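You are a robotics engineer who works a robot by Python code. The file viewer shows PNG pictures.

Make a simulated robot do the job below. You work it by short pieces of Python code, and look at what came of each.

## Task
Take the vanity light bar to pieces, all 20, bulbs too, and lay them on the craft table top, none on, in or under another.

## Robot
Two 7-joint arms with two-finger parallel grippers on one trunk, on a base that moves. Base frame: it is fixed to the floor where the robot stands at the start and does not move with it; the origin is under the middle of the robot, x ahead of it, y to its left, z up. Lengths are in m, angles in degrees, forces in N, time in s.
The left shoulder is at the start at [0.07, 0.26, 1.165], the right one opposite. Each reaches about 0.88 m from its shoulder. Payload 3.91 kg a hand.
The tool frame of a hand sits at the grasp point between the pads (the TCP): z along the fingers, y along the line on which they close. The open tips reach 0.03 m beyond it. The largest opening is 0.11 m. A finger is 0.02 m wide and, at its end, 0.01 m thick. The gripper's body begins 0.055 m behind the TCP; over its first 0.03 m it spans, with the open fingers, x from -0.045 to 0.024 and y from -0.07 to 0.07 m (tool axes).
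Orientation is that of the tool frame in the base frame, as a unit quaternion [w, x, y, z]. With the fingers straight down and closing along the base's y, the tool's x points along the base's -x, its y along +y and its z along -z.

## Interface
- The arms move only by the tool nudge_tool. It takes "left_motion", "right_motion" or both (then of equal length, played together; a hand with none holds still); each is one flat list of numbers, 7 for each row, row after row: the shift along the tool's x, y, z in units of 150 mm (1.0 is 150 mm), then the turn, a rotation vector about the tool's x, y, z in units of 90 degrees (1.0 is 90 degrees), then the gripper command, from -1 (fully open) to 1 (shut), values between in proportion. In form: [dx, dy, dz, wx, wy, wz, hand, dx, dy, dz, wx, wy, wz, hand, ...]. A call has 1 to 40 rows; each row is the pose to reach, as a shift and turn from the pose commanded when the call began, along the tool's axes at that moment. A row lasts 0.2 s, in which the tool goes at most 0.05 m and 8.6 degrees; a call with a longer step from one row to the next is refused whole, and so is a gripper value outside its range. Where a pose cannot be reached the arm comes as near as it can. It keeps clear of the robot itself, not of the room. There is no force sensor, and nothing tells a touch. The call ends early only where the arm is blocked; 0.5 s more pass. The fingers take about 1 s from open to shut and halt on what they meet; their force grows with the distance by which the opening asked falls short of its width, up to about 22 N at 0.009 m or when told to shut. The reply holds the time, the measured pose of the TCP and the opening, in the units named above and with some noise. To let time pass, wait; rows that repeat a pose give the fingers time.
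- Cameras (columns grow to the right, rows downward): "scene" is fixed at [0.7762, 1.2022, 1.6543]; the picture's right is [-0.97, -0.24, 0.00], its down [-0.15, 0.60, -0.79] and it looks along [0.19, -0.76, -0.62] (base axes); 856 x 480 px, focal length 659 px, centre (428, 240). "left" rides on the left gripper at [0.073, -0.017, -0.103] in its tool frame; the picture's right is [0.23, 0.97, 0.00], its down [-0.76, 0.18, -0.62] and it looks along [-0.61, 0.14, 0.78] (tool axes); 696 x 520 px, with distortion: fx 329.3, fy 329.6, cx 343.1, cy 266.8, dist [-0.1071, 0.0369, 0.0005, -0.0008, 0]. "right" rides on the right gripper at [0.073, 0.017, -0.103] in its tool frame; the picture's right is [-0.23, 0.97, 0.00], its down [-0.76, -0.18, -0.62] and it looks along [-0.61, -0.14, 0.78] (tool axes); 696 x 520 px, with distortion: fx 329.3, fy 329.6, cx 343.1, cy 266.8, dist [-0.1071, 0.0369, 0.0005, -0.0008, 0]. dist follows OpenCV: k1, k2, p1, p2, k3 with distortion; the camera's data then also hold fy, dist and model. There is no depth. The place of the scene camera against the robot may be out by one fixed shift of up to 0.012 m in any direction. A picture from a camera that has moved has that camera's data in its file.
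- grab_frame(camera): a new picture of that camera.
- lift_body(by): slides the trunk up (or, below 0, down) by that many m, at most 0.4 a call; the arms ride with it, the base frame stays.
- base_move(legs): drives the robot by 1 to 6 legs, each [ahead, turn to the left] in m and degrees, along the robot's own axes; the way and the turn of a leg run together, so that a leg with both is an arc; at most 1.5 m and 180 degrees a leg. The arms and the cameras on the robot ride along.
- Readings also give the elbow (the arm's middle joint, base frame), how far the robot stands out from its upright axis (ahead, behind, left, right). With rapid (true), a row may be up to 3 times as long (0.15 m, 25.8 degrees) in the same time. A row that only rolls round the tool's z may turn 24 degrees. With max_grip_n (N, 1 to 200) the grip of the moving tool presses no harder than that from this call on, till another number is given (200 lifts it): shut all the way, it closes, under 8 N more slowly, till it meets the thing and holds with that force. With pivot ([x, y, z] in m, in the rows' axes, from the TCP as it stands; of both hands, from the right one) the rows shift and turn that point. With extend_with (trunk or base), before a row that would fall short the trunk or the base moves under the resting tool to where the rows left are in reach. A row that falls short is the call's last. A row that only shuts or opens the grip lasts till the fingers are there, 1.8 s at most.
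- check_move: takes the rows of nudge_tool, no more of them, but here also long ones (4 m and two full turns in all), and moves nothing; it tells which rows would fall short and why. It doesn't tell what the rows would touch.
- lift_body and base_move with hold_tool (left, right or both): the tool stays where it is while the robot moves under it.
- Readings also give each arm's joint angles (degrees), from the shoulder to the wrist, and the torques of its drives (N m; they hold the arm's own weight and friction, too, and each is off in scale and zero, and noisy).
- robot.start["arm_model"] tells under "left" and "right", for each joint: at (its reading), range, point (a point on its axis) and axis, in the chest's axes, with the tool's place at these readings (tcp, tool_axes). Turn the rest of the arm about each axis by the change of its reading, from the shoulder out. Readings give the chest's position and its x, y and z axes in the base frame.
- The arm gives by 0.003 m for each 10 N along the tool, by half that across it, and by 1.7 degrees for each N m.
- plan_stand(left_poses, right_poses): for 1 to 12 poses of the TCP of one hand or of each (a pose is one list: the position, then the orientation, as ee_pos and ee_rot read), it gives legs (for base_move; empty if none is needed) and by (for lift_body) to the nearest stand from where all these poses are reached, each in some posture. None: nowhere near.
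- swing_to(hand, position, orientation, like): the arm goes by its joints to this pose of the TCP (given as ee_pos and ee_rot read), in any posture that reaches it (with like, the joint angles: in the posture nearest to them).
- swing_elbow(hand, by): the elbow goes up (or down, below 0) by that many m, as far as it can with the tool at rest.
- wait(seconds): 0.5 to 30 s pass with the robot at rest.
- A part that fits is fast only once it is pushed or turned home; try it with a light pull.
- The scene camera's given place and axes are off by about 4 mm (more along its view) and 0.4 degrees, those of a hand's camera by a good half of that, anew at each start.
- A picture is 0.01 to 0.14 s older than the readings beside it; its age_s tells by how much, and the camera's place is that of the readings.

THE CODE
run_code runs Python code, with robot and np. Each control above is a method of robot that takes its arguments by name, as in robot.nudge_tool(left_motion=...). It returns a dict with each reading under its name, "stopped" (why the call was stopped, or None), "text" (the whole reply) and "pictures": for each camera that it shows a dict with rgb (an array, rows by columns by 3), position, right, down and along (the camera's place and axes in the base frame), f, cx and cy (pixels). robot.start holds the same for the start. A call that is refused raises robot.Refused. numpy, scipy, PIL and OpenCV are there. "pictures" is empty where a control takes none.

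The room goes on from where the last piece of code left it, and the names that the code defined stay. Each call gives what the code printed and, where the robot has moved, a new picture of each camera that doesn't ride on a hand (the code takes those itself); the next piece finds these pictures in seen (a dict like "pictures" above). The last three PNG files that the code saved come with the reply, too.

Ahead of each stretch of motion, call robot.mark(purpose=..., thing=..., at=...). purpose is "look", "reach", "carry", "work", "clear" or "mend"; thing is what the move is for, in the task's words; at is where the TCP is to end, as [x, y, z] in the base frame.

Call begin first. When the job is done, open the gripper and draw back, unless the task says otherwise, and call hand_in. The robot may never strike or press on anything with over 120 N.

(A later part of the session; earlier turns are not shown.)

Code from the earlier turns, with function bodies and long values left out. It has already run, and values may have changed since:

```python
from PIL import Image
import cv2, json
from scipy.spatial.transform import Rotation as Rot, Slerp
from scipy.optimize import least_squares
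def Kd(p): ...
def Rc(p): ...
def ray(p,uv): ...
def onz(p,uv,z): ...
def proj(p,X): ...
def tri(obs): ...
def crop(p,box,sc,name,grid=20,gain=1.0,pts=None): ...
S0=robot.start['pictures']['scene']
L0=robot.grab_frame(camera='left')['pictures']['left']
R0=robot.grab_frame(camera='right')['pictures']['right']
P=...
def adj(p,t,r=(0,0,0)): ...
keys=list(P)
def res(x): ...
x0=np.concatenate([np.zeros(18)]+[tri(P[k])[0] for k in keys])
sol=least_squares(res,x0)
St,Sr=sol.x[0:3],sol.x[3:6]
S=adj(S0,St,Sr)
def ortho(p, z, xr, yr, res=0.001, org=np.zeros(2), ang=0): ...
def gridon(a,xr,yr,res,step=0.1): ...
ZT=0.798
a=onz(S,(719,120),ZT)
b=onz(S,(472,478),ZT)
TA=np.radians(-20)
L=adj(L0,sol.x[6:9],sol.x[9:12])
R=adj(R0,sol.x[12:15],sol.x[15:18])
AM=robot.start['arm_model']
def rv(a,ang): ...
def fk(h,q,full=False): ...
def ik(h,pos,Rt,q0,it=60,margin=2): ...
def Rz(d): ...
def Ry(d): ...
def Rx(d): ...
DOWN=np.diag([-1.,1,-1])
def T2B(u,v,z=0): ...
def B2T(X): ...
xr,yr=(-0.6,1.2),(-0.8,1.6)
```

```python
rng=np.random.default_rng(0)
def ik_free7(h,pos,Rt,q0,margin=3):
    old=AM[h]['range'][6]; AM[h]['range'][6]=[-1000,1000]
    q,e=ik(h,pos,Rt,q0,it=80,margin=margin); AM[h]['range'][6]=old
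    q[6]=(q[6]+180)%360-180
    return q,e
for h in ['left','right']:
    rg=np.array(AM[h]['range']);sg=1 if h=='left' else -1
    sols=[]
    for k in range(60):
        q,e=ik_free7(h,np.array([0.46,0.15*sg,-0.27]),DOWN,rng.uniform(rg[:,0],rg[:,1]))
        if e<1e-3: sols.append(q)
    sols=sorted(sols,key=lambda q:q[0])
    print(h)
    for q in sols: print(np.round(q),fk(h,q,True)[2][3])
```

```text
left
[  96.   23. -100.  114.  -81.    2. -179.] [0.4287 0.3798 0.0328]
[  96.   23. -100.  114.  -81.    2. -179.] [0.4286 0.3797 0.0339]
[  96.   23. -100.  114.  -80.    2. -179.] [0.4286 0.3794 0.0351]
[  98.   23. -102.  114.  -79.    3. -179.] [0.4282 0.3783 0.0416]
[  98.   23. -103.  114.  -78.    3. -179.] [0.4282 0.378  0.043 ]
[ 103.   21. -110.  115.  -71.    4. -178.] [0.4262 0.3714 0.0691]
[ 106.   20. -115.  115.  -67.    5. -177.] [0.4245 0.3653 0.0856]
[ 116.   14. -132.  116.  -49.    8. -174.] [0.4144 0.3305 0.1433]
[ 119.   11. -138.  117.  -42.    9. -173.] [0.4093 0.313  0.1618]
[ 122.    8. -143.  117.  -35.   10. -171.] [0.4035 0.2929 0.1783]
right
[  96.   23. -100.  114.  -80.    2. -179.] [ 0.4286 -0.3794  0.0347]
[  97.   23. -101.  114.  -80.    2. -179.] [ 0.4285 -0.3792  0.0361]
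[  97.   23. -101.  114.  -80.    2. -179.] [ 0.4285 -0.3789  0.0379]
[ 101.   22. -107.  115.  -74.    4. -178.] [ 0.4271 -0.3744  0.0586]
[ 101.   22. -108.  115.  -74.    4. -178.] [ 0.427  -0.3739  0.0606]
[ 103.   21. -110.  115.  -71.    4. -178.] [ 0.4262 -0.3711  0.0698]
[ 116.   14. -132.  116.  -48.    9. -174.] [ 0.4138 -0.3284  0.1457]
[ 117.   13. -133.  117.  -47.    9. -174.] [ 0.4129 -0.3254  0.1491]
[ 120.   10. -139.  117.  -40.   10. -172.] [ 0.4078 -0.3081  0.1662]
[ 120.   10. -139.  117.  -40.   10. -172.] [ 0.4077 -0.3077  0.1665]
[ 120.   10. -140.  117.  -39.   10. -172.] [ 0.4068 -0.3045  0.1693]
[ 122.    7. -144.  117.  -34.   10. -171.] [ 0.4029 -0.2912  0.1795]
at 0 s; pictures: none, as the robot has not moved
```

```python
QN=np.array([108,18,-118,112,-62,6,-177.])
def ikm(h,pos,Rt,n=6,free7=True,seeds=()):
    rg=np.array(AM[h]['range']);best=(None,9)
    for k in range(n+len(seeds)):
        q0=np.array(seeds[k]) if k<len(seeds) else np.clip(QN+(k>len(seeds))*rng.normal(0,30,7),rg[:,0],rg[:,1])
        q,e=(ik_free7(h,pos,Rt,q0) if free7 else ik(h,pos,Rt,q0,it=80,margin=3))
        if e<best[1]:best=(q,e)
        if e<1e-3:break
    return best
ys=[-0.15,-0.05,0.05,0.15,0.3,0.45,0.6,0.7]
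print('left; y=',ys)
for z in [-0.36,-0.28,-0.2,-0.1]:
    for x in [0.36,0.44,0.52,0.6,0.66]:
        row=[]
        for y in ys:
            q,e=ikm('left',np.array([x,y,z]),DOWN,n=3)
            row.append('%5d'%q[6] if e<1e-3 else '    .')
        print(z,x,' '.join(row))
```

```text
left; y= [-0.15, -0.05, 0.05, 0.15, 0.3, 0.45, 0.6, 0.7]
-0.36 0.36     .  -153  -154  -161   172   138   106    88
-0.36 0.44     .  -168  -169  -177   162   135   108    92
-0.36 0.52     .   176   175   169   153   131   107    90
-0.36 0.6     .     .   161   156   143   125   101     .
-0.36 0.66     .     .   149   146   135   118     .     .
-0.28 0.36     .  -148  -149  -156   178   143   107    84
-0.28 0.44     .  -164  -166  -172   166   137   107    87
-0.28 0.52     .   179   178   172   155   131   105    82
-0.28 0.6     .   162   163   158   144   124    96     .
-0.28 0.66     .     .   149   147   135   116     .     .
-0.2 0.36     .  -147  -147  -153     .   145     .     .
-0.2 0.44     .  -163  -164  -171   167   138   105    81
-0.2 0.52     .   179   179   173   155   130   101     .
-0.2 0.6     .   161   162   158   143   121    80     .
-0.2 0.66     .     .   148   145   133   112     .     .
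-0.1 0.36     .  -149  -149  -155   179     .     .     .
-0.1 0.44     .  -166  -167  -173   165   135     .     .
-0.1 0.52     .   175   175   169   152   125     .     .
-0.1 0.6     .     .   157   153   138   114     .     .
-0.1 0.66     .     .     .   138   125     .     .     .
at 0 s; pictures: none, as the robot has not moved
```

```python
CAMT={'left':(np.array([0.073,-0.017,-0.103]),None),'right':(np.array([0.073,0.017,-0.103]),None)}
def q2R(q): return Rot.from_quat([q[1],q[2],q[3],q[0]]).as_matrix()
def R2q(R):
    x,y,z,w=Rot.from_matrix(R).as_quat(); return [float(w),float(x),float(y),float(z)]
for h,p in [('left',L0),('right',R0)]:
    Rt=q2R(robot.start[h+'_ee_rot']); 
    print(Rt.T@(p['position']-robot.start[h+'_ee_pos']))
    CAMT[h]=(CAMT[h][0],Rt.T@Rc(p)); print(CAMT[h][1])
def vcam(h,pos,Rt):
    c=dict(L0 if h=='left' else R0); c['position']=pos+Rt@CAMT[h][0]; M=Rt@CAMT[h][1]
    c['right'],c['down'],c['along']=M[:,0],M[:,1],M[:,2]; return c
def ori(yaw,tilt=0,roll=0):  # tilt>0: fingers lean away from the camera side
    return Rz(yaw)@Ry(-tilt)@Rx(roll)@DOWN
UR,VR=0.19,0.37
sheet=np.array([[0.826,0.633,0.8],[0.783,0.218,0.8],[0.933,0.195,1.06],[0.977,0.615,1.06]])-[UR,VR,0]
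out=[]
for pos,yaw,tilt in [((0.54,0.12,1.06),-28,38),((0.55,0.10,1.05),-25,45),((0.52,0.12,1.04),-30,48)]:
    pos=np.array(pos);Rt=ori(yaw,tilt);c=vcam('left',pos,Rt)
    uv=proj(c,sheet);print(uv.round(),c['position'])
    q,e=ikm('left',pos-[0,0,1.1646],Rt,free7=False,seeds=[[108,18,-118,112,-62,6,150]]);print(q.round(),e)
    a=L0['rgb'].copy();cv2.polylines(a,[uv.astype(np.int32)],True,(0,255,0),2);out.append(a)
    q0=np.array(robot.start['left_joint angles'])
    print(np.array([fk('left',q0+(q-q0)*s)[0] for s in np.linspace(0,1,6)]))
Image.fromarray(np.hstack(out)).save('a.png')
```

```text
[ 0.073  -0.0185 -0.1035]
[[ 0.2286 -0.7613 -0.6068]
 [ 0.9735  0.1792  0.1419]
 [ 0.0007 -0.6231  0.7821]]
[ 0.0722  0.0187 -0.1015]
[[-0.2259 -0.7606 -0.6086]
 [ 0.9742 -0.1759 -0.1418]
 [ 0.0008 -0.6249  0.7807]]
[[605. -22.]
 [152.  27.]
 [172. 293.]
 [537. 337.]] [0.4252 0.1618 1.0962]
[ 121.   29. -109.  124.  -57.  -14.  156.] 1.659084146480401e-05
[[ 0.4964  0.3484 -0.0205]
 [ 0.428   0.5397 -0.022 ]
 [ 0.4208  0.5452 -0.136 ]
 [ 0.4993  0.3876 -0.1897]
 [ 0.5385  0.2005 -0.1527]
 [ 0.54    0.12   -0.1046]]
[[700. -88.]
 [133. -40.]
 [168. 269.]
 [546. 329.]] [0.43   0.1372 1.0712]
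[ 119.   26. -110.  125.  -56.  -26.  161.] 3.986235928851642e-05
[[ 0.4964  0.3484 -0.0205]
 [ 0.4307  0.5457 -0.0294]
 [ 0.4265  0.5499 -0.1518]
 [ 0.5094  0.3844 -0.2087]
 [ 0.5503  0.1885 -0.1683]
 [ 0.55    0.1    -0.1146]]
[[675. -57.]
 [164.   5.]
 [200. 270.]
 [542. 330.]] [0.4029 0.168  1.0547]
[ 117.   33. -110.  133.  -53.  -32.  155.] 1.5263630783748299e-06
[[ 0.4964  0.3484 -0.0205]
 [ 0.4309  0.541  -0.0287]
 [ 0.4198  0.5505 -0.1449]
 [ 0.4929  0.3973 -0.2045]
 [ 0.5299  0.2096 -0.1704]
 [ 0.52    0.12   -0.1246]]
at 0 s; pictures: none, as the robot has not moved
```

```python
def legs_end(legs,st=(0,0,0)):
    x,y,th=st;th=np.radians(th)
    for d,a in legs:
        a=np.radians(a)
        if abs(a)<1e-6: x+=d*np.cos(th);y+=d*np.sin(th)
        else: r=d/a;x+=r*(np.sin(th+a)-np.sin(th));y-=r*(np.cos(th+a)-np.cos(th));th+=a
    return np.array([x,y,np.degrees(th)])
goal=T2B(UR,VR)[:2]
f=lambda p: legs_end([[0.08,p[0]],[p[1],0],[0.08,-20-p[0]]])[:2]-goal
pp=least_squares(f,[50,0.3]).x
legs=[[0.08,float(pp[0])],[float(pp[1]),0],[0.08,float(-20-pp[0])]];print(legs,legs_end(legs),goal)
pos=np.array([0.52,0.13,1.07]);Rt=ori(-28,36)
q,e=ikm('left',pos-[0,0,1.1646],Rt,free7=False,seeds=[[118,22,-120,120,-50,-10,150]]);print(q,e)
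robot.mark(purpose='look',thing='instruction sheet of the vanity light bar',at=T2B(UR+pos[0],VR+pos[1],pos[2]).tolist())
try:
    r=robot.swing_to(hand='left',position=pos.tolist(),orientation=R2q(Rt),like=q.tolist());print(r['text'])
except robot.Refused as ex: print('refused',ex)
```

```text
[[0.08, 53.870336329118864], [0.2798884442229537, 0], [0.08, -73.87033632911886]] [  0.3051   0.2827 -20.    ] [0.3051 0.2827]
[ 128.7962   28.9928 -115.9609  127.0886  -51.9928  -10.2476  159.0575] 3.30369453660288e-07
time_s: 6.0
left_ee_pos: [0.5213, 0.1302, 1.0692]
left_ee_rot: [0.298, 0.228, 0.924, -0.075]
left_grip_width: 0.11
left_joint angles: [127.2, 29.5, -113.7, 127.0, -54.0, -10.3, 159.1]
left_joint torques: [24.73, -2.27, 5.19, -2.24, 0.63, -0.7, -0.14]
left_elbow: [0.3488, 0.4219, 1.3621]
right_ee_pos: [0.4497, -0.0863, 1.0209]
right_ee_rot: [-0.001, 0.001, 1.0, 0.001]
right_grip_width: 0.11
right_joint angles: [112.2, 14.1, -95.6, 112.4, -81.6, 19.8, -171.3]
right_joint torques: [20.23, 2.49, 4.36, -0.31, -0.36, 0.29, 0.09]
right_elbow: [0.4189, -0.3221, 1.3045]
trunk travel left (down, up): [-0.675, 0.265]
robot x, y, heading: [0.0013, 0.0017, -0.0]
stands out: [0.573, 0.284, 0.496, 0.383]
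chest position: [-0.0002, 0.0008, 1.1652]
chest axes: [[1.0, 0.0, -0.0003], [0.0, 1.0, -0.0001], [0.0003, 0.0001, 1.0]]
at 6 s; pictures: scene
```

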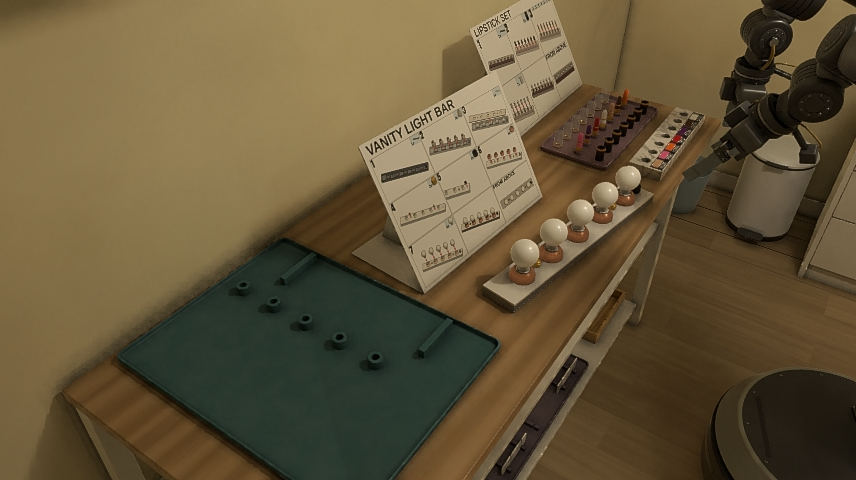

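```python
def snap(c):
    r=robot.grab_frame(camera=c); p=r['pictures'][c]; p['r']={k:v for k,v in r.items() if k not in('pictures','text')}; return p
L1=snap('left'); print(L1['r'].keys())
robot.mark(purpose='reach',thing='vanity light bar',at=T2B(UR+0.52,VR+0.13,1.07).tolist())
r=robot.base_move(legs=legs);print(r['text'])
L2=snap('left');R2=snap('right')
Image.fromarray(L1['rgb']).save('a.png');crop(L2,(100,0,696,360),2.4,'b.png');Image.fromarray(R2['rgb']).save('c.png')
```

```text
dict_keys(['stopped', 'taken'])
time_s: 13.7
left_ee_pos: [0.8373, 0.222, 1.0693]
left_ee_rot: [0.283, 0.39, 0.867, -0.126]
left_grip_width: 0.11
left_joint angles: [127.2, 29.4, -113.5, 127.2, -54.4, -10.6, 159.3]
left_joint torques: [24.41, -1.32, 5.34, -2.64, 0.8, -0.69, -0.13]
left_elbow: [0.7798, 0.5547, 1.3635]
right_ee_pos: [0.6977, 0.0461, 1.0203]
right_ee_rot: [0.0, 0.177, 0.984, 0.0]
right_grip_width: 0.11
right_joint angles: [112.2, 14.1, -95.5, 112.4, -81.6, 19.9, -171.2]
right_joint torques: [20.67, 2.77, 4.2, -0.73, -0.58, 0.28, 0.05]
right_elbow: [0.5839, -0.1666, 1.3053]
trunk travel left (down, up): [-0.676, 0.264]
robot x, y, heading: [0.3028, 0.2829, -20.1]
stands out: [0.572, 0.284, 0.496, 0.382]
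chest position: [0.3041, 0.2827, 1.1654]
chest axes: [[0.9376, -0.3477, 0.0001], [0.3477, 0.9376, -0.0007], [0.0001, 0.0007, 1.0]]
at 14 s; pictures: scene, a.png, b.png, c.png
```

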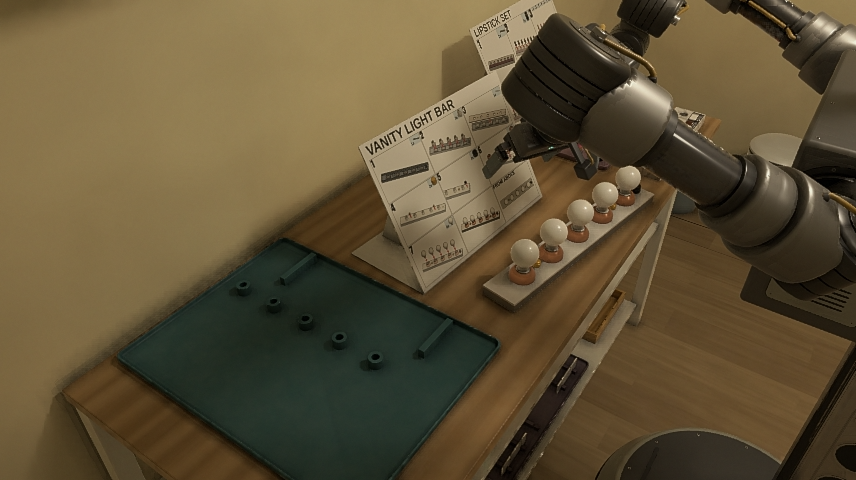

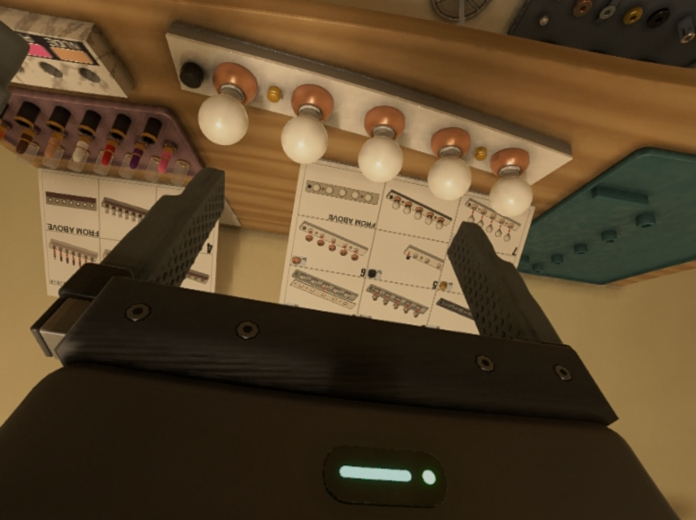

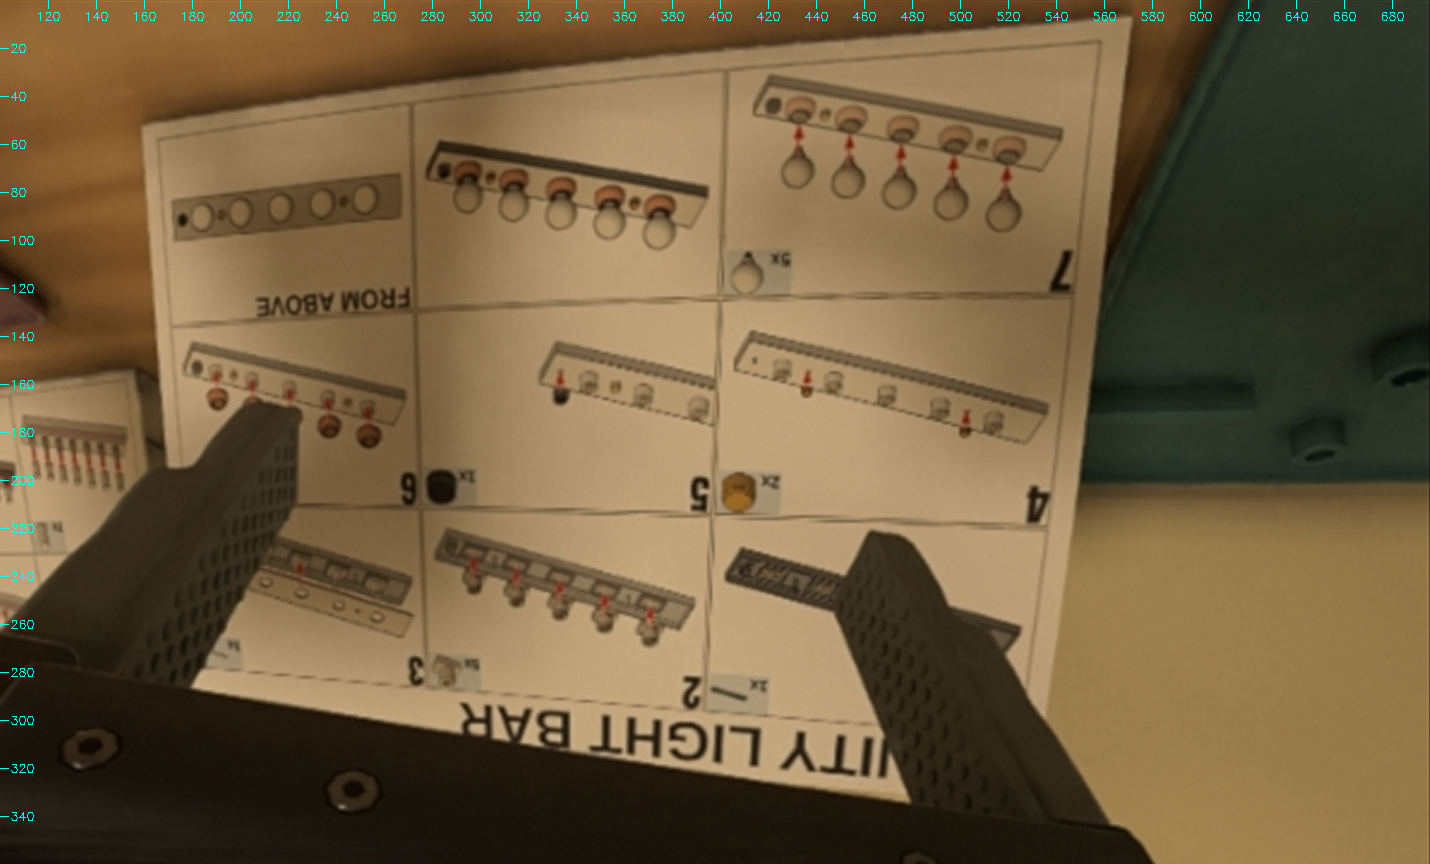

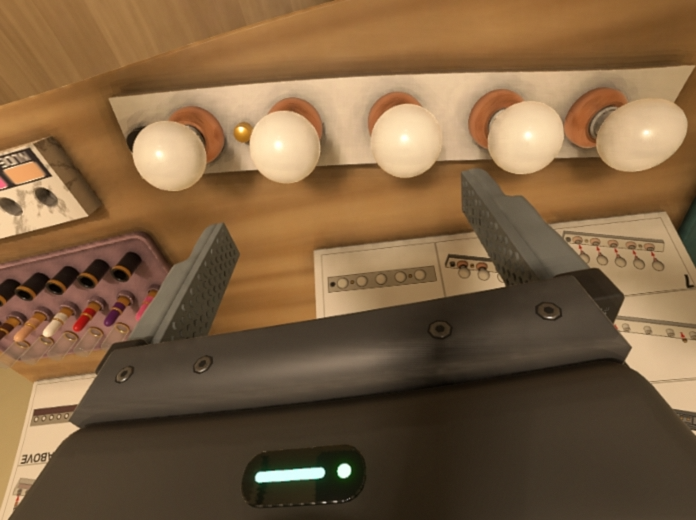

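```python
def snapn(c,n=5):
    ps=[snap(c) for _ in range(n)]
    p=dict(ps[0]); p['rgb']=np.mean([x['rgb'] for x in ps],0).round().astype(np.uint8)
    for k in ['position','right','down','along']: p[k]=np.mean([x[k] for x in ps],0)
    p['sd']=np.std([x['position'] for x in ps],0)
    return p
L2=snapn('left',12);R2=snapn('right',8);print(L2['sd'],R2['sd'])
crop(L2,(390,15,580,220),6,'a.png',gain=1.35,grid=0);crop(L2,(160,130,430,295),5.5,'b.png',gain=1.35,grid=0)
for n in 'ab': Image.open(n+'.png').rotate(180).save(n+'.png')
```

```text
[0. 0. 0.] [0. 0. 0.]
at 14 s; pictures: a.png, b.png
```

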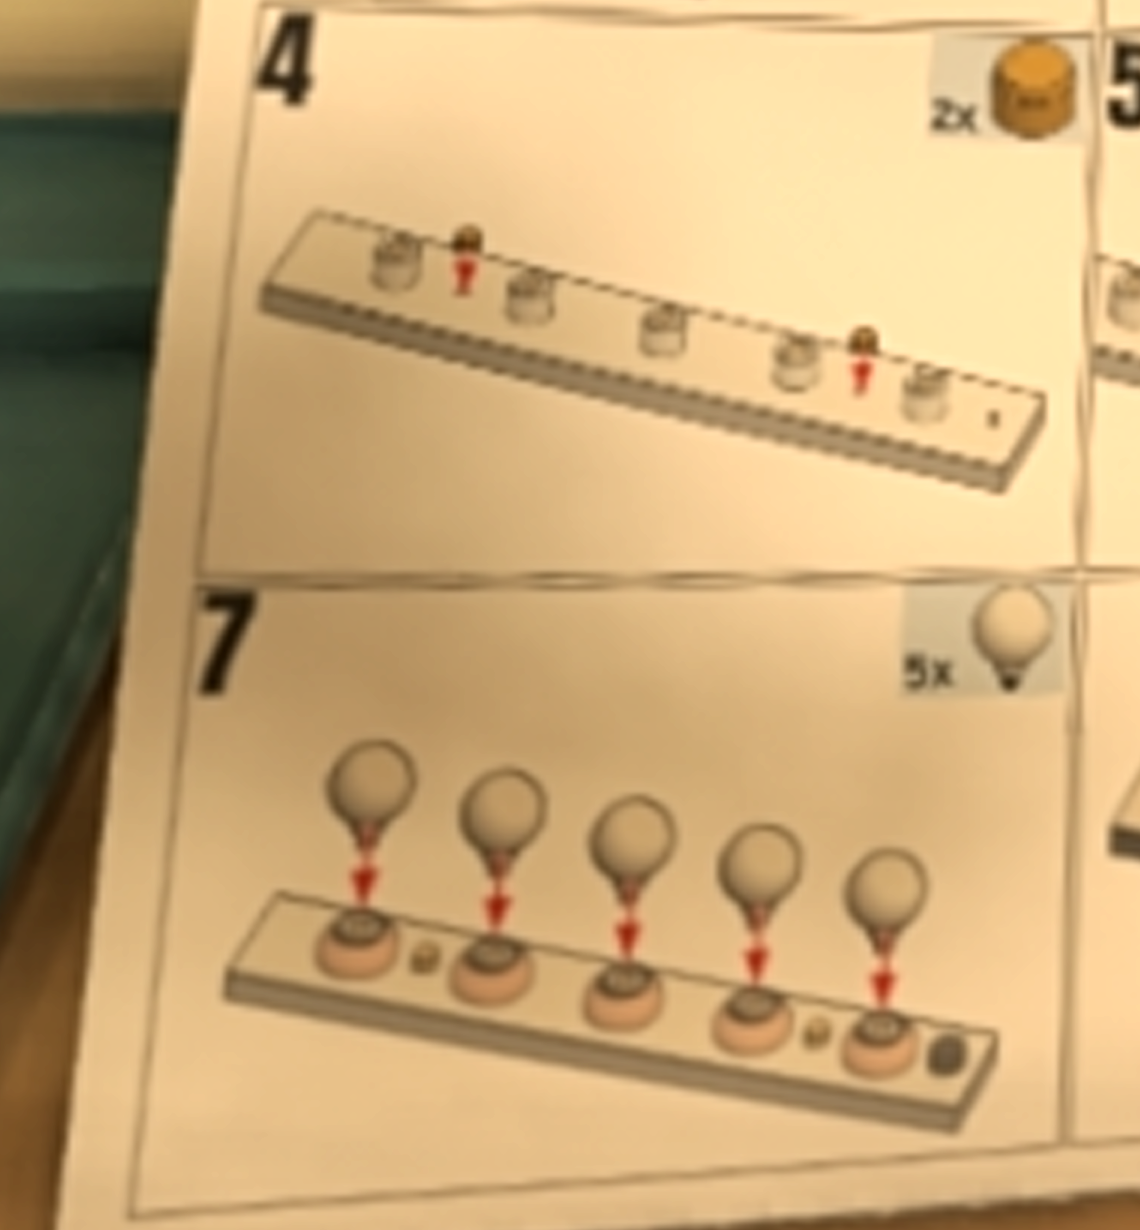

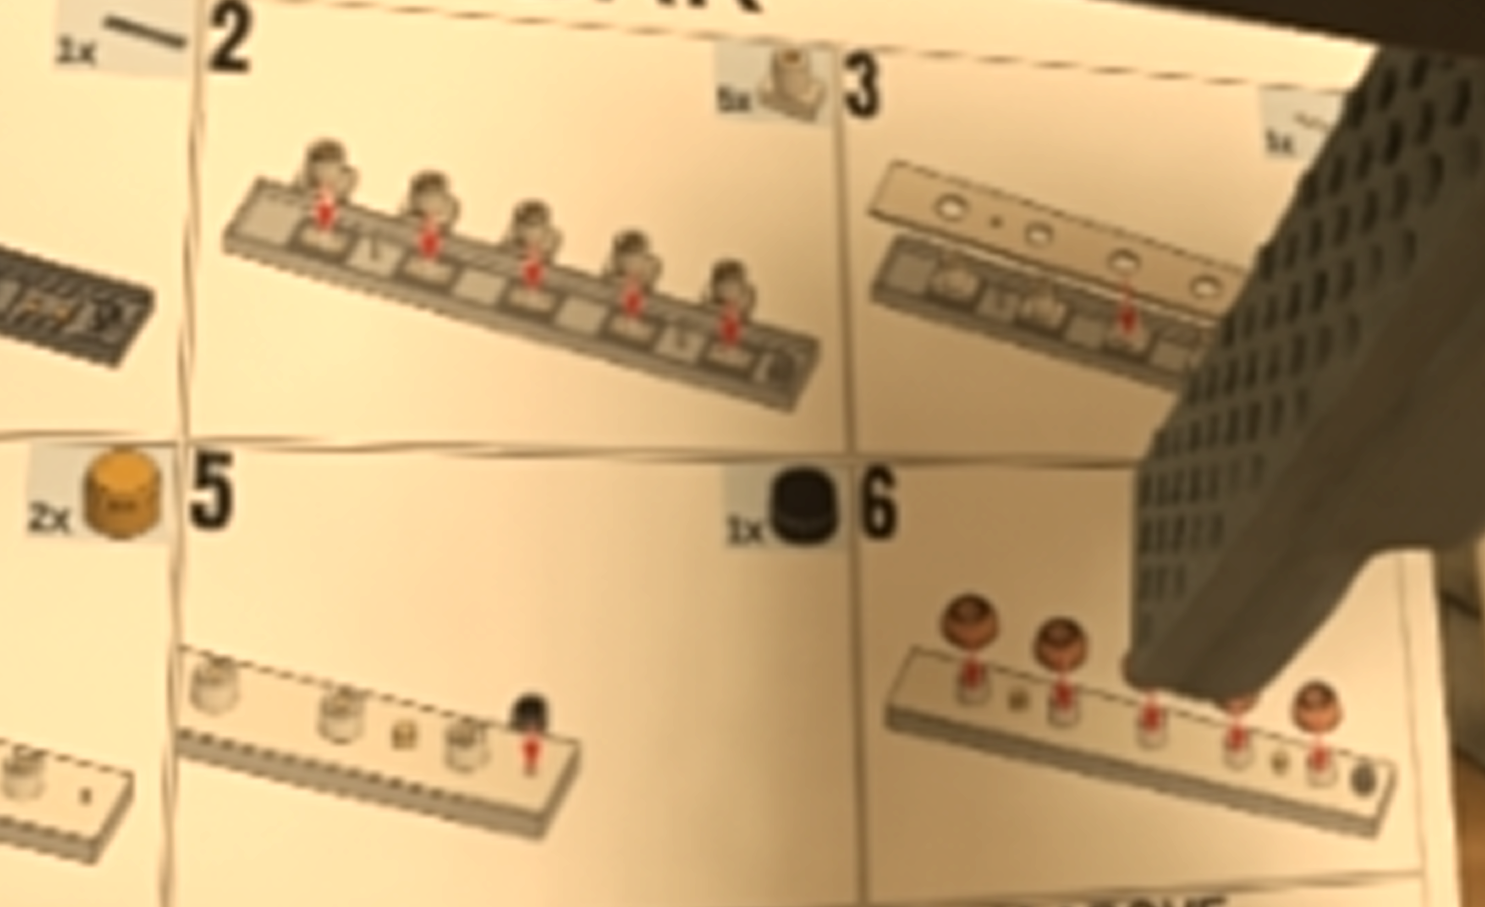

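```python
crop(L1,(150,10,380,200),6,'a.png',gain=1.4,grid=10);crop(L1,(350,80,590,230),6,'b.png',gain=1.4,grid=10);crop(R2,(95,50,696,210),2.6,'c.png',gain=1.3,grid=20)
```

```text
at 14 s; pictures: a.png, b.png, c.png
```

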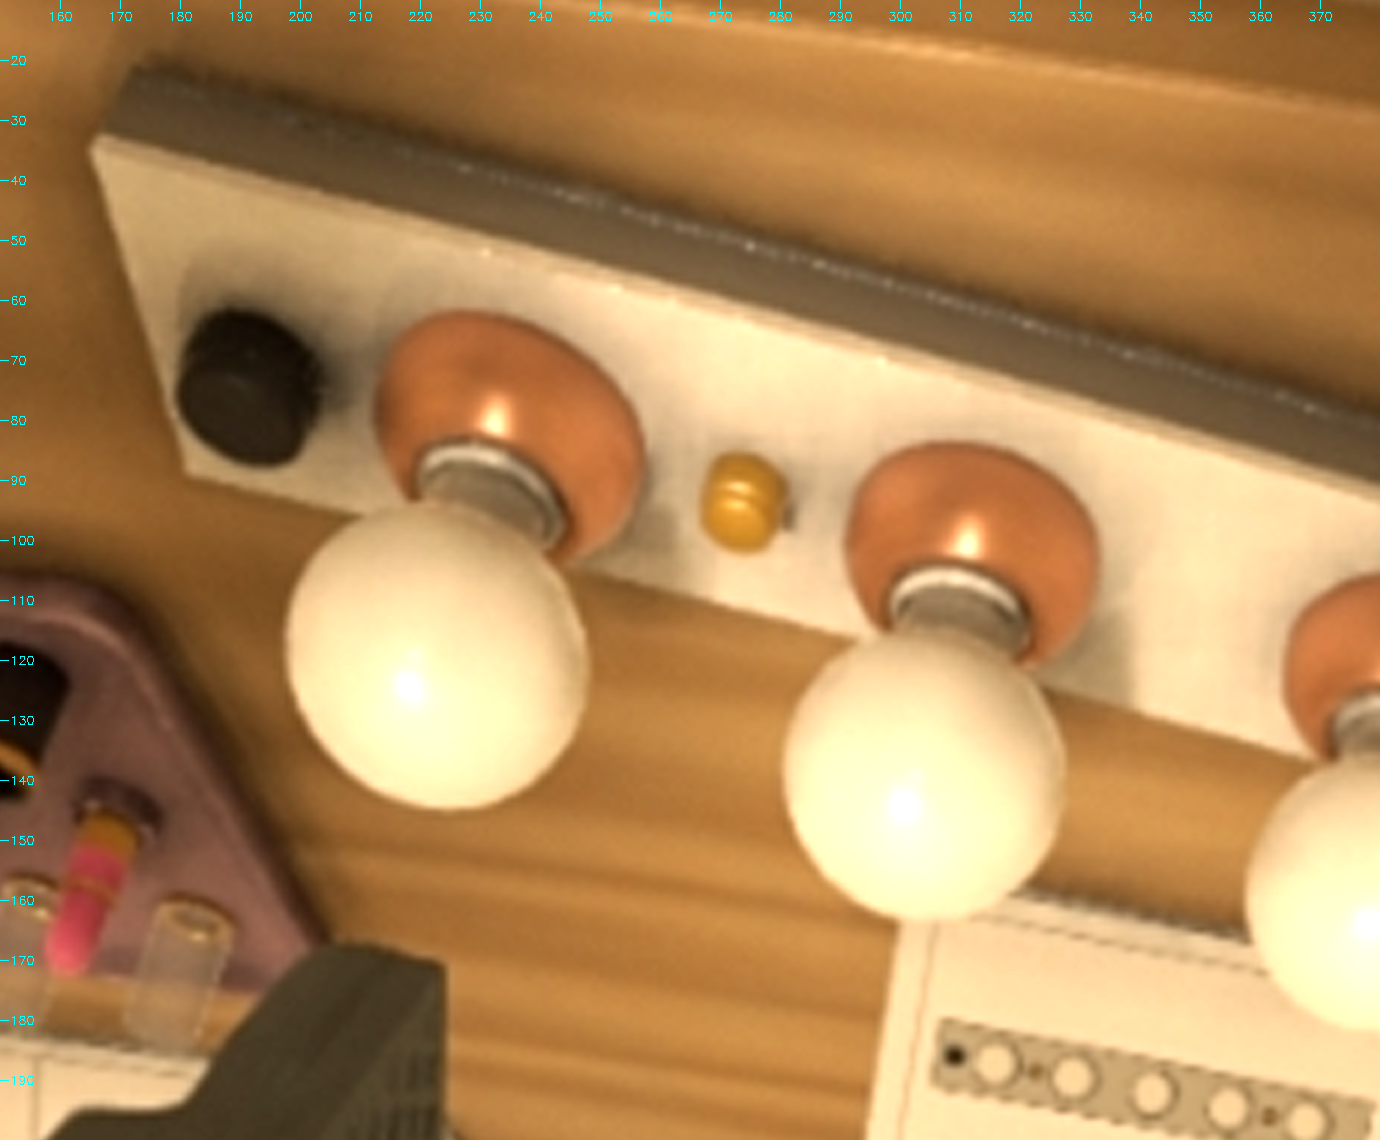

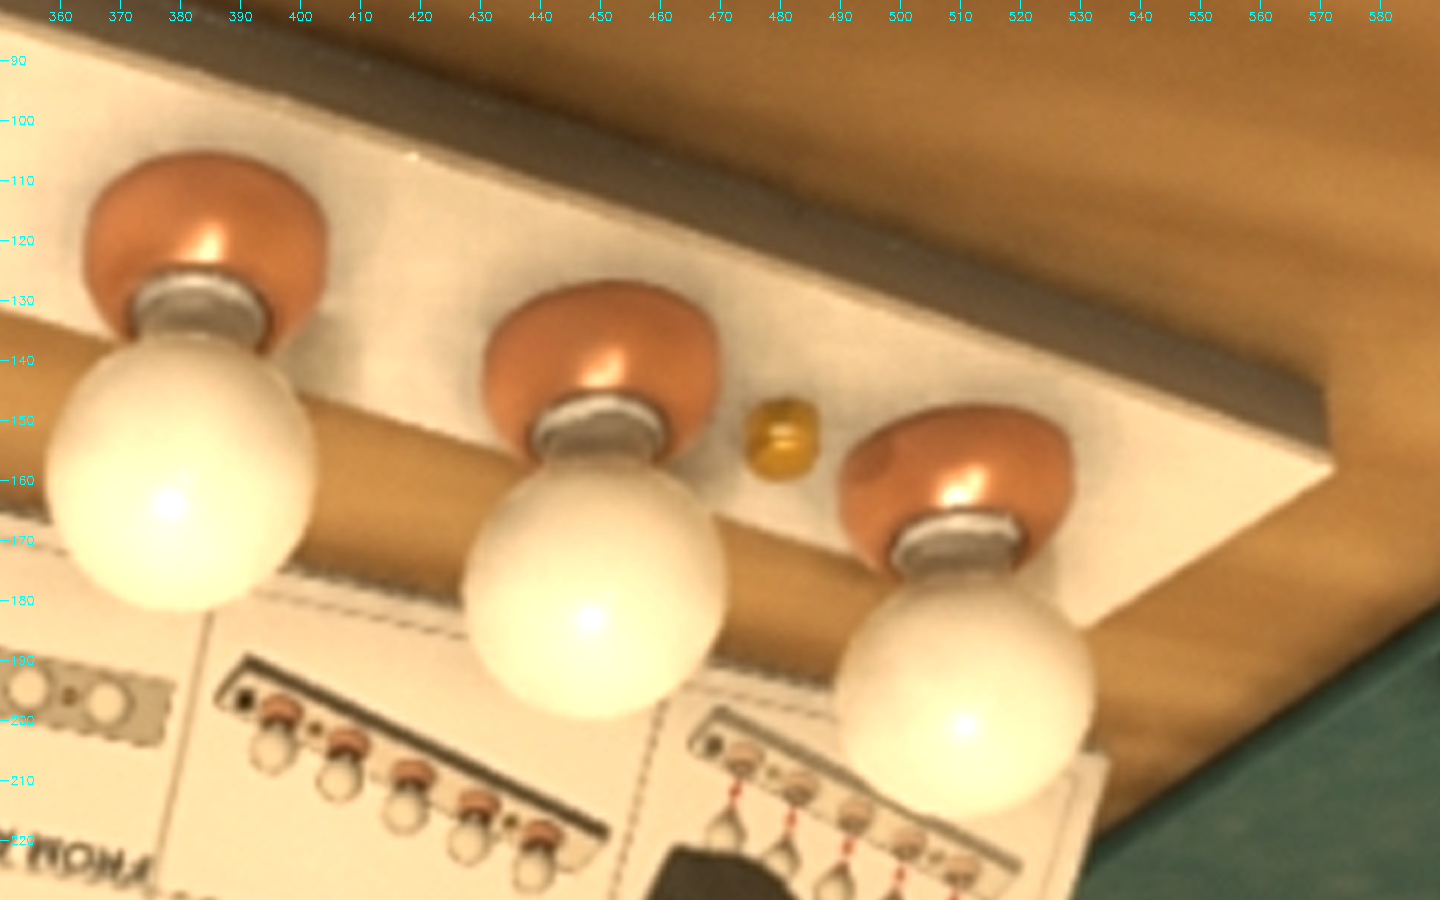

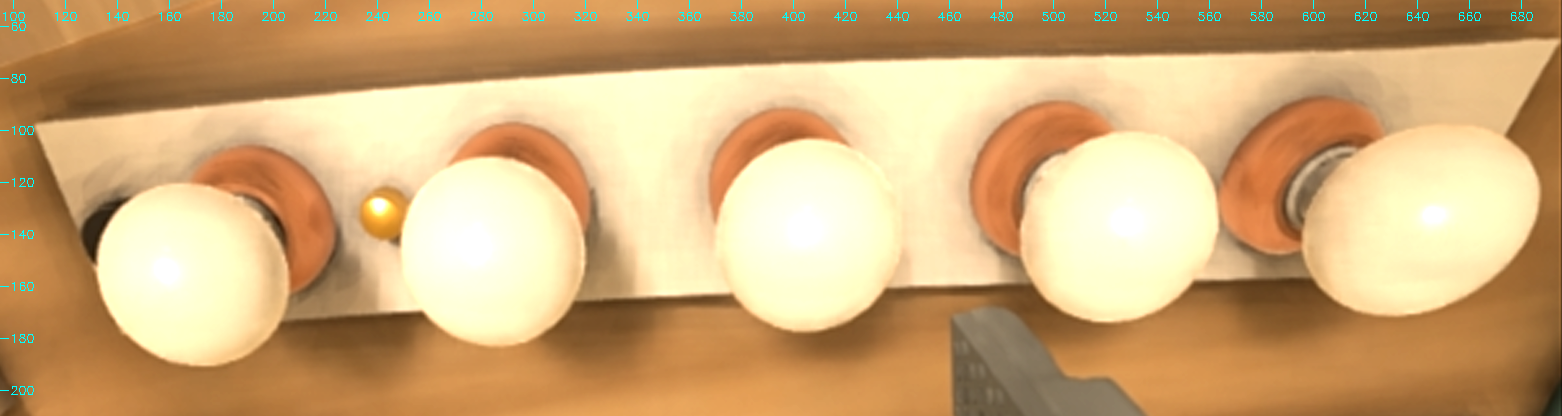

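```python
from scipy.ndimage import map_coordinates, gaussian_filter
def rays(p,uvs):
    K,d=Kd(p)
    n=cv2.undistortPointsIter(np.array(uvs,float).reshape(-1,1,2),K,d,None,None,(3,50,1e-9))[:,0]
    v=np.c_[n,np.ones(len(n))]@Rc(p).T; return v/np.linalg.norm(v,axis=1)[:,None]
def cone_pts(p,d,a,ph):
    e1=np.cross(d,[0.3,0.5,0.8]);e1/=np.linalg.norm(e1);e2=np.cross(d,e1)
    return proj(p,np.array(p['position'])+np.cos(a)*d+np.sin(a)*(np.cos(ph)[:,None]*e1+np.sin(ph)[:,None]*e2))
def fit_sphere(p,uv,a,w=4,mask=None):
    g=gaussian_filter(p['rgb'][...,2].astype(float),0.6); d=ray(p,uv)[1]
    ph=np.linspace(0,2*np.pi,90,endpoint=False)
    for it in range(3):
        c=cone_pts(p,d,a,ph); n=cone_pts(p,d,a*1.05,ph)-c; n/=np.linalg.norm(n,axis=1)[:,None]
        s=np.arange(-w,w+.01,0.2); Q=c[:,None]+s[None,:,None]*n[:,None]
        I=map_coordinates(g,[Q[...,1],Q[...,0]],order=3,mode='nearest'); G=-np.gradient(I,axis=1)/0.2
        k=G.argmax(1); st=G.max(1); E=Q[np.arange(len(ph)),k]; ok=(st>0.35*np.percentile(st,80))&(k>0)&(k<len(s)-1)
        if mask is not None: ok&=mask(E)
        V=rays(p,E[ok])
        def f(x):
            dd=d+x[0]*np.cross(d,[1,0,0.1])+x[1]*np.cross(d,[0,1,0.1]);dd/=np.linalg.norm(dd)
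            return (np.arccos(V@dd)-x[2])*p['f']
        so=least_squares(f,[0,0,a],loss='cauchy',f_scale=0.3);x=so.x
        d=d+x[0]*np.cross(d,[1,0,0.1])+x[1]*np.cross(d,[0,1,0.1]);d/=np.linalg.norm(d);a=x[2];w=max(2,w*0.6)
    return proj(p,np.array(p['position'])+d)[0],a,float(np.median(abs(so.fun))),int(ok.sum())
bg=[np.array([0.8166,0.2463,0.879])+i*(np.array([0.6804,0.0045,0.879])-np.array([0.8166,0.2463,0.879]))/3 for i in range(5)]
init={'L1':(L1,[(511,196),(449,178),(380,159),(304,139),(223,119)]),'R2':(R2,[(640,135),(525,137),(406,140),(284,146),(169,155)]),'S':(S,[(524.5,252.7),(553.5,231.7),(580,212.3),(604.7,194.2),(627.7,177.5)])}
SP={}
for nm,(p,uvs) in init.items():
    for i,uv in enumerate(uvs):
        a=0.025/np.linalg.norm(bg[i]-p['position'])
        SP[nm,i]=fit_sphere(p,uv,a,w=5 if nm!='S' else 3);print(nm,i,SP[nm,i])
for i in range(5):
    X,e=tri([(L1,SP['L1',i][0]),(R2,SP['R2',i][0])]);print(i,X,e,B2T(X),[round(np.sin(SP[n,i][1])*np.linalg.norm(X-init[n][0]['position']),4) for n in init])
```

```text
L1 0 (array([510.144 , 195.9632]), np.float64(0.054933114888874805), 0.16892279653998296, 54)
L1 1 (array([448.8903, 178.0527]), np.float64(0.06074328843431529), 0.15296893930580527, 80)
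L1 2 (array([380.0593, 158.8844]), np.float64(0.0651940906169891), 0.18112660784005707, 87)
L1 3 (array([304.2198, 139.4621]), np.float64(0.066734710425522), 0.009828357776059296, 66)
L1 4 (array([223.2269, 119.7783]), np.float64(0.06505808967615653), 0.1536763732330229, 73)
R2 0 (array([636.9877, 135.9263]), np.float64(0.07713749756111583), 0.01879785877670062, 74)
R2 1 (array([523.7716, 138.2015]), np.float64(0.09057156600766648), 0.01440042093736672, 70)
R2 2 (array([405.5454, 141.2631]), np.float64(0.10058048050949844), 0.02054261636207749, 55)
R2 3 (array([284.9716, 147.4264]), np.float64(0.10007166013355269), 0.16624207073170646, 79)
R2 4 (array([170.5021, 156.2476]), np.float64(0.09003144575541823), 0.01683101905061409, 87)
S 0 (array([524.326, 252.714]), np.float64(0.021485053191139032), 0.009501927800730956, 67)
S 1 (array([553.2961, 231.7353]), np.float64(0.020525141319674152), 0.01438944158022672, 64)
S 2 (array([579.9448, 212.2403]), np.float64(0.019527044025544827), 0.024084104790660074, 63)
S 3 (array([604.5614, 194.1929]), np.float64(0.018603465020028423), 0.012258714875648478, 71)
S 4 (array([627.5156, 177.6058]), np.float64(0.017808619192299254), 0.013309456386131055, 71)
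0 [0.8134 0.2378 0.8794] [0.0004, 0.0004] [0.683  0.5017 0.8794] [np.float64(0.0259), np.float64(0.0261), np.float64(0.0266)]
1 [0.7678 0.1608 0.8799] [0.0004, 0.0004] [0.6665 0.4137 0.8799] [np.float64(0.026), np.float64(0.026), np.float64(0.0267)]
2 [0.7222 0.0839 0.8804] [0.0004, 0.0004] [0.65   0.3259 0.8804] [np.float64(0.026), np.float64(0.026), np.float64(0.0266)]
3 [0.6767 0.0074 0.8814] [0.0002, 0.0002] [0.6334 0.2384 0.8814] [np.float64(0.0259), np.float64(0.0258), np.float64(0.0265)]
4 [ 0.6316 -0.0692  0.8817] [0.0, 0.0] [0.6172 0.151  0.8817] [np.float64(0.0259), np.float64(0.0259), np.float64(0.0266)]
at 14 s; pictures: none, as the robot has not moved
```

```python
def mount(p,h,m):
    # m: 6 corrections in camera axes
    Rr=Rc(p); q=dict(p); q['position']=np.array(p['position'])+Rr@m[:3]
    M=Rr@Rot.from_rotvec(m[3:]).as_matrix(); q['right'],q['down'],q['along']=M[:,0],M[:,1],M[:,2]; return q
views={'L0':(L0,'left'),'R0':(R0,'right'),'L1':(L1,'left'),'R2':(R2,'right'),'L2':(L2,'left'),'S':(S0,'scene')}
SP['L0',3]=fit_sphere(L0,(53,194.5),0.026/np.linalg.norm(bg[3]-L0['position']),mask=lambda E:E[:,1]>180); print(SP['L0',3])
obs=[(n,'b%d'%i,SP[n,i][0],0.3) for (n,i) in SP]
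obs+=[('S','FL',(513.5,305.0),.7),('L0','FL',(286,285.5),.7),('R0','FL',(664.5,321),.7),('L1','FL',(572.5,157.5),.7),
('S','FLb',(513.5,311.5),.7),('L0','FLb',(286.5,277),.7),('L1','FLb',(570.3,144.5),.7),
('S','FR',(653.3,194.5),.7),('R0','FR',(343.5,231.5),.7),('L1','FR',(165,32.5),.8),('R2','FR',(108.3,97.3),.7),
('S','FRb',(652.5,200.5),.9),('R0','FRb',(343.5,224.5),.7),('L1','FRb',(172.5,20.5),.9),
('L1','BR',(181,88.5),.7),('R0','BR',(325.3,283),.7),('S','BL',(482.5,284.7),.7),
('S','nL',(536.7,263),.7),('L0','nL',(216,264.3),.5),('L1','nL',(480.3,153),.5),
('S','nR',(612.3,206),.7),('L0','nR',(46.5,157.5),.5),('R0','nR',(424.5,285),.5),('L1','nR',(273.8,93.7),.5),('R2','nR',(242.5,131.5),.7),
('L1','kn',(191.5,74.6),.6),('R0','kn',(352,268.5),.6),
('S','shBL',(423.7,293),.7),('L2','shBL',(571,6.5),.8),('S','shBR',(541.8,197.5),.7),('L2','shBR',(159.3,52.3),.8),('R2','shBR',(314,250.5),.9)]
def model(x):
    cx,cy,ang,sp,zb,zc,Lh,Wh,zt,sn,zn,sk,zk=x[:13]
    e=np.array([np.cos(ang),np.sin(ang),0]);n=np.array([e[1],-e[0],0]);c=np.array([cx,cy,0]);Z=np.array([0,0,1.])
    D={'b%d'%i:c+e*sp*(2-i)+Z*zb for i in range(5)}
    D.update(FL=c+e*Lh-n*Wh+Z*zc,FR=c-e*Lh-n*Wh+Z*zc,BL=c+e*Lh+n*Wh+Z*zc,BR=c-e*Lh+n*Wh+Z*zc,FLb=c+e*Lh-n*Wh+Z*zt,FRb=c-e*Lh-n*Wh+Z*zt,nL=c+e*sn+Z*zn,nR=c-e*sn+Z*zn,kn=c-e*sk+Z*zk,shBL=x[13:16],shBR=x[16:19])
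    return D
vn=list(views)
def cams_of(x):
    M={'left':x[19:25],'right':x[25:31],'scene':x[31:37]}
    return {n:mount(mount(views[n][0],0,M[views[n][1]]),0,x[37+6*i:43+6*i]) for i,n in enumerate(vn)}
def res(x):
    D=model(x);C=cams_of(x);r=[]
    for n,k,uv,s in obs: r+=list((proj(C[n],D[k])[0]-uv)/s)
    r+=list(x[19:31]/np.array([.0015]*3+[.003]*3+[.0015]*3+[.003]*3))+list(x[31:37]/np.array([.008]*3+[.005]*3))+list(x[37:]/np.tile([.0006]*3+[.0012]*3,len(vn)))
    return np.array(r)
x0=np.r_[0.722,0.084,np.radians(59.4),0.089,0.88,0.818,0.25,0.04,0.8,0.134,0.825,0.22,0.826,T2B(.826,.633,.8),T2B(.783,.218,.8),np.zeros(18+6*len(vn))]
sol=least_squares(res,x0,loss='soft_l1');x=sol.x
print(dict(zip('cx cy ang sp zb zc Lh Wh zt sn zn sk zk'.split(),x[:13].round(4))),np.degrees(x[2]),x[13:19]);print(x[19:37].reshape(3,6));print(x[37:].reshape(-1,6));print(sol.cost)
rr=res(x)
print([(o[0],o[1],rr[2*i:2*i+2].round(1)) for i,o in enumerate(obs) if abs(rr[2*i:2*i+2]).max()>1.5])
MC={'left':x[19:25].copy(),'right':x[25:31].copy(),'scene':x[31:37].copy()};XB=x.copy();CB=cams_of(x)
for k,v in model(x).items(): print(k,v,B2T(v))
```

```text
(array([ 55.0109, 194.8872]), np.float64(0.04766537753580282), 0.01484274509429785, 64)
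{'cx': np.float64(0.7217), 'cy': np.float64(0.0847), 'ang': np.float64(1.0377), 'sp': np.float64(0.0894), 'zb': np.float64(0.8805), 'zc': np.float64(0.8221), 'Lh': np.float64(0.2484), 'Wh': np.float64(0.0375), 'zt': np.float64(0.8029), 'sn': np.float64(0.1344), 'zn': np.float64(0.8291), 'sk': np.float64(0.2266), 'zk': np.float64(0.8314)} 59.457538494851725 [ 0.9864  0.3108  0.8056  0.8063 -0.0685  0.8022]
[[-0.0004 -0.0001 -0.0014 -0.0003 -0.0007  0.0034]
 [ 0.     -0.0003 -0.0012  0.0015  0.0013  0.0006]
 [ 0.0198  0.0008  0.0032  0.0006  0.0011  0.0007]]
[[-0.0003  0.0003 -0.0001 -0.0007 -0.0006 -0.0003]
 [-0.0001 -0.0002 -0.0001  0.0004  0.0001 -0.0003]
 [ 0.0001 -0.0001 -0.      0.0002  0.0004  0.0005]
 [ 0.0001  0.0002 -0.     -0.0002  0.0001  0.0004]
 [ 0.0001 -0.0002 -0.0001  0.0004  0.0001  0.0002]
 [ 0.      0.      0.      0.      0.0001  0.    ]]
14.598121765843121
[('R0', 'FR', array([0. , 1.5])), ('R0', 'FRb', array([-0. , -1.6]))]
b0 [0.8125 0.2386 0.8805] [0.6819 0.5021 0.8805]
b1 [0.7671 0.1616 0.8805] [0.6655 0.4142 0.8805]
b2 [0.7217 0.0847 0.8805] [0.6492 0.3264 0.8805]
b3 [0.6763 0.0077 0.8805] [0.6328 0.2385 0.8805]
b4 [ 0.6308 -0.0692  0.8805] [0.6165 0.1507 0.8805]
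FL [0.8156 0.3176 0.8221] [0.6578 0.5774 0.8221]
FR [ 0.5631 -0.1102  0.8221] [0.5669 0.0891 0.8221]
BL [0.8802 0.2795 0.8221] [0.7315 0.5637 0.8221]
BR [ 0.6277 -0.1483  0.8221] [0.6406 0.0754 0.8221]
FLb [0.8156 0.3176 0.8029] [0.6578 0.5774 0.8029]
FRb [ 0.5631 -0.1102  0.8029] [0.5669 0.0891 0.8029]
nL [0.79   0.2005 0.8291] [0.6738 0.4586 0.8291]
nR [ 0.6533 -0.0311  0.8291] [0.6246 0.1942 0.8291]
kn [ 0.6065 -0.1105  0.8314] [0.6077 0.1036 0.8314]
shBL [0.9864 0.3108 0.8056] [0.8206 0.6294 0.8056]
shBR [ 0.8063 -0.0685  0.8022] [0.7811 0.2114 0.8022]
at 14 s; pictures: none, as the robot has not moved
```

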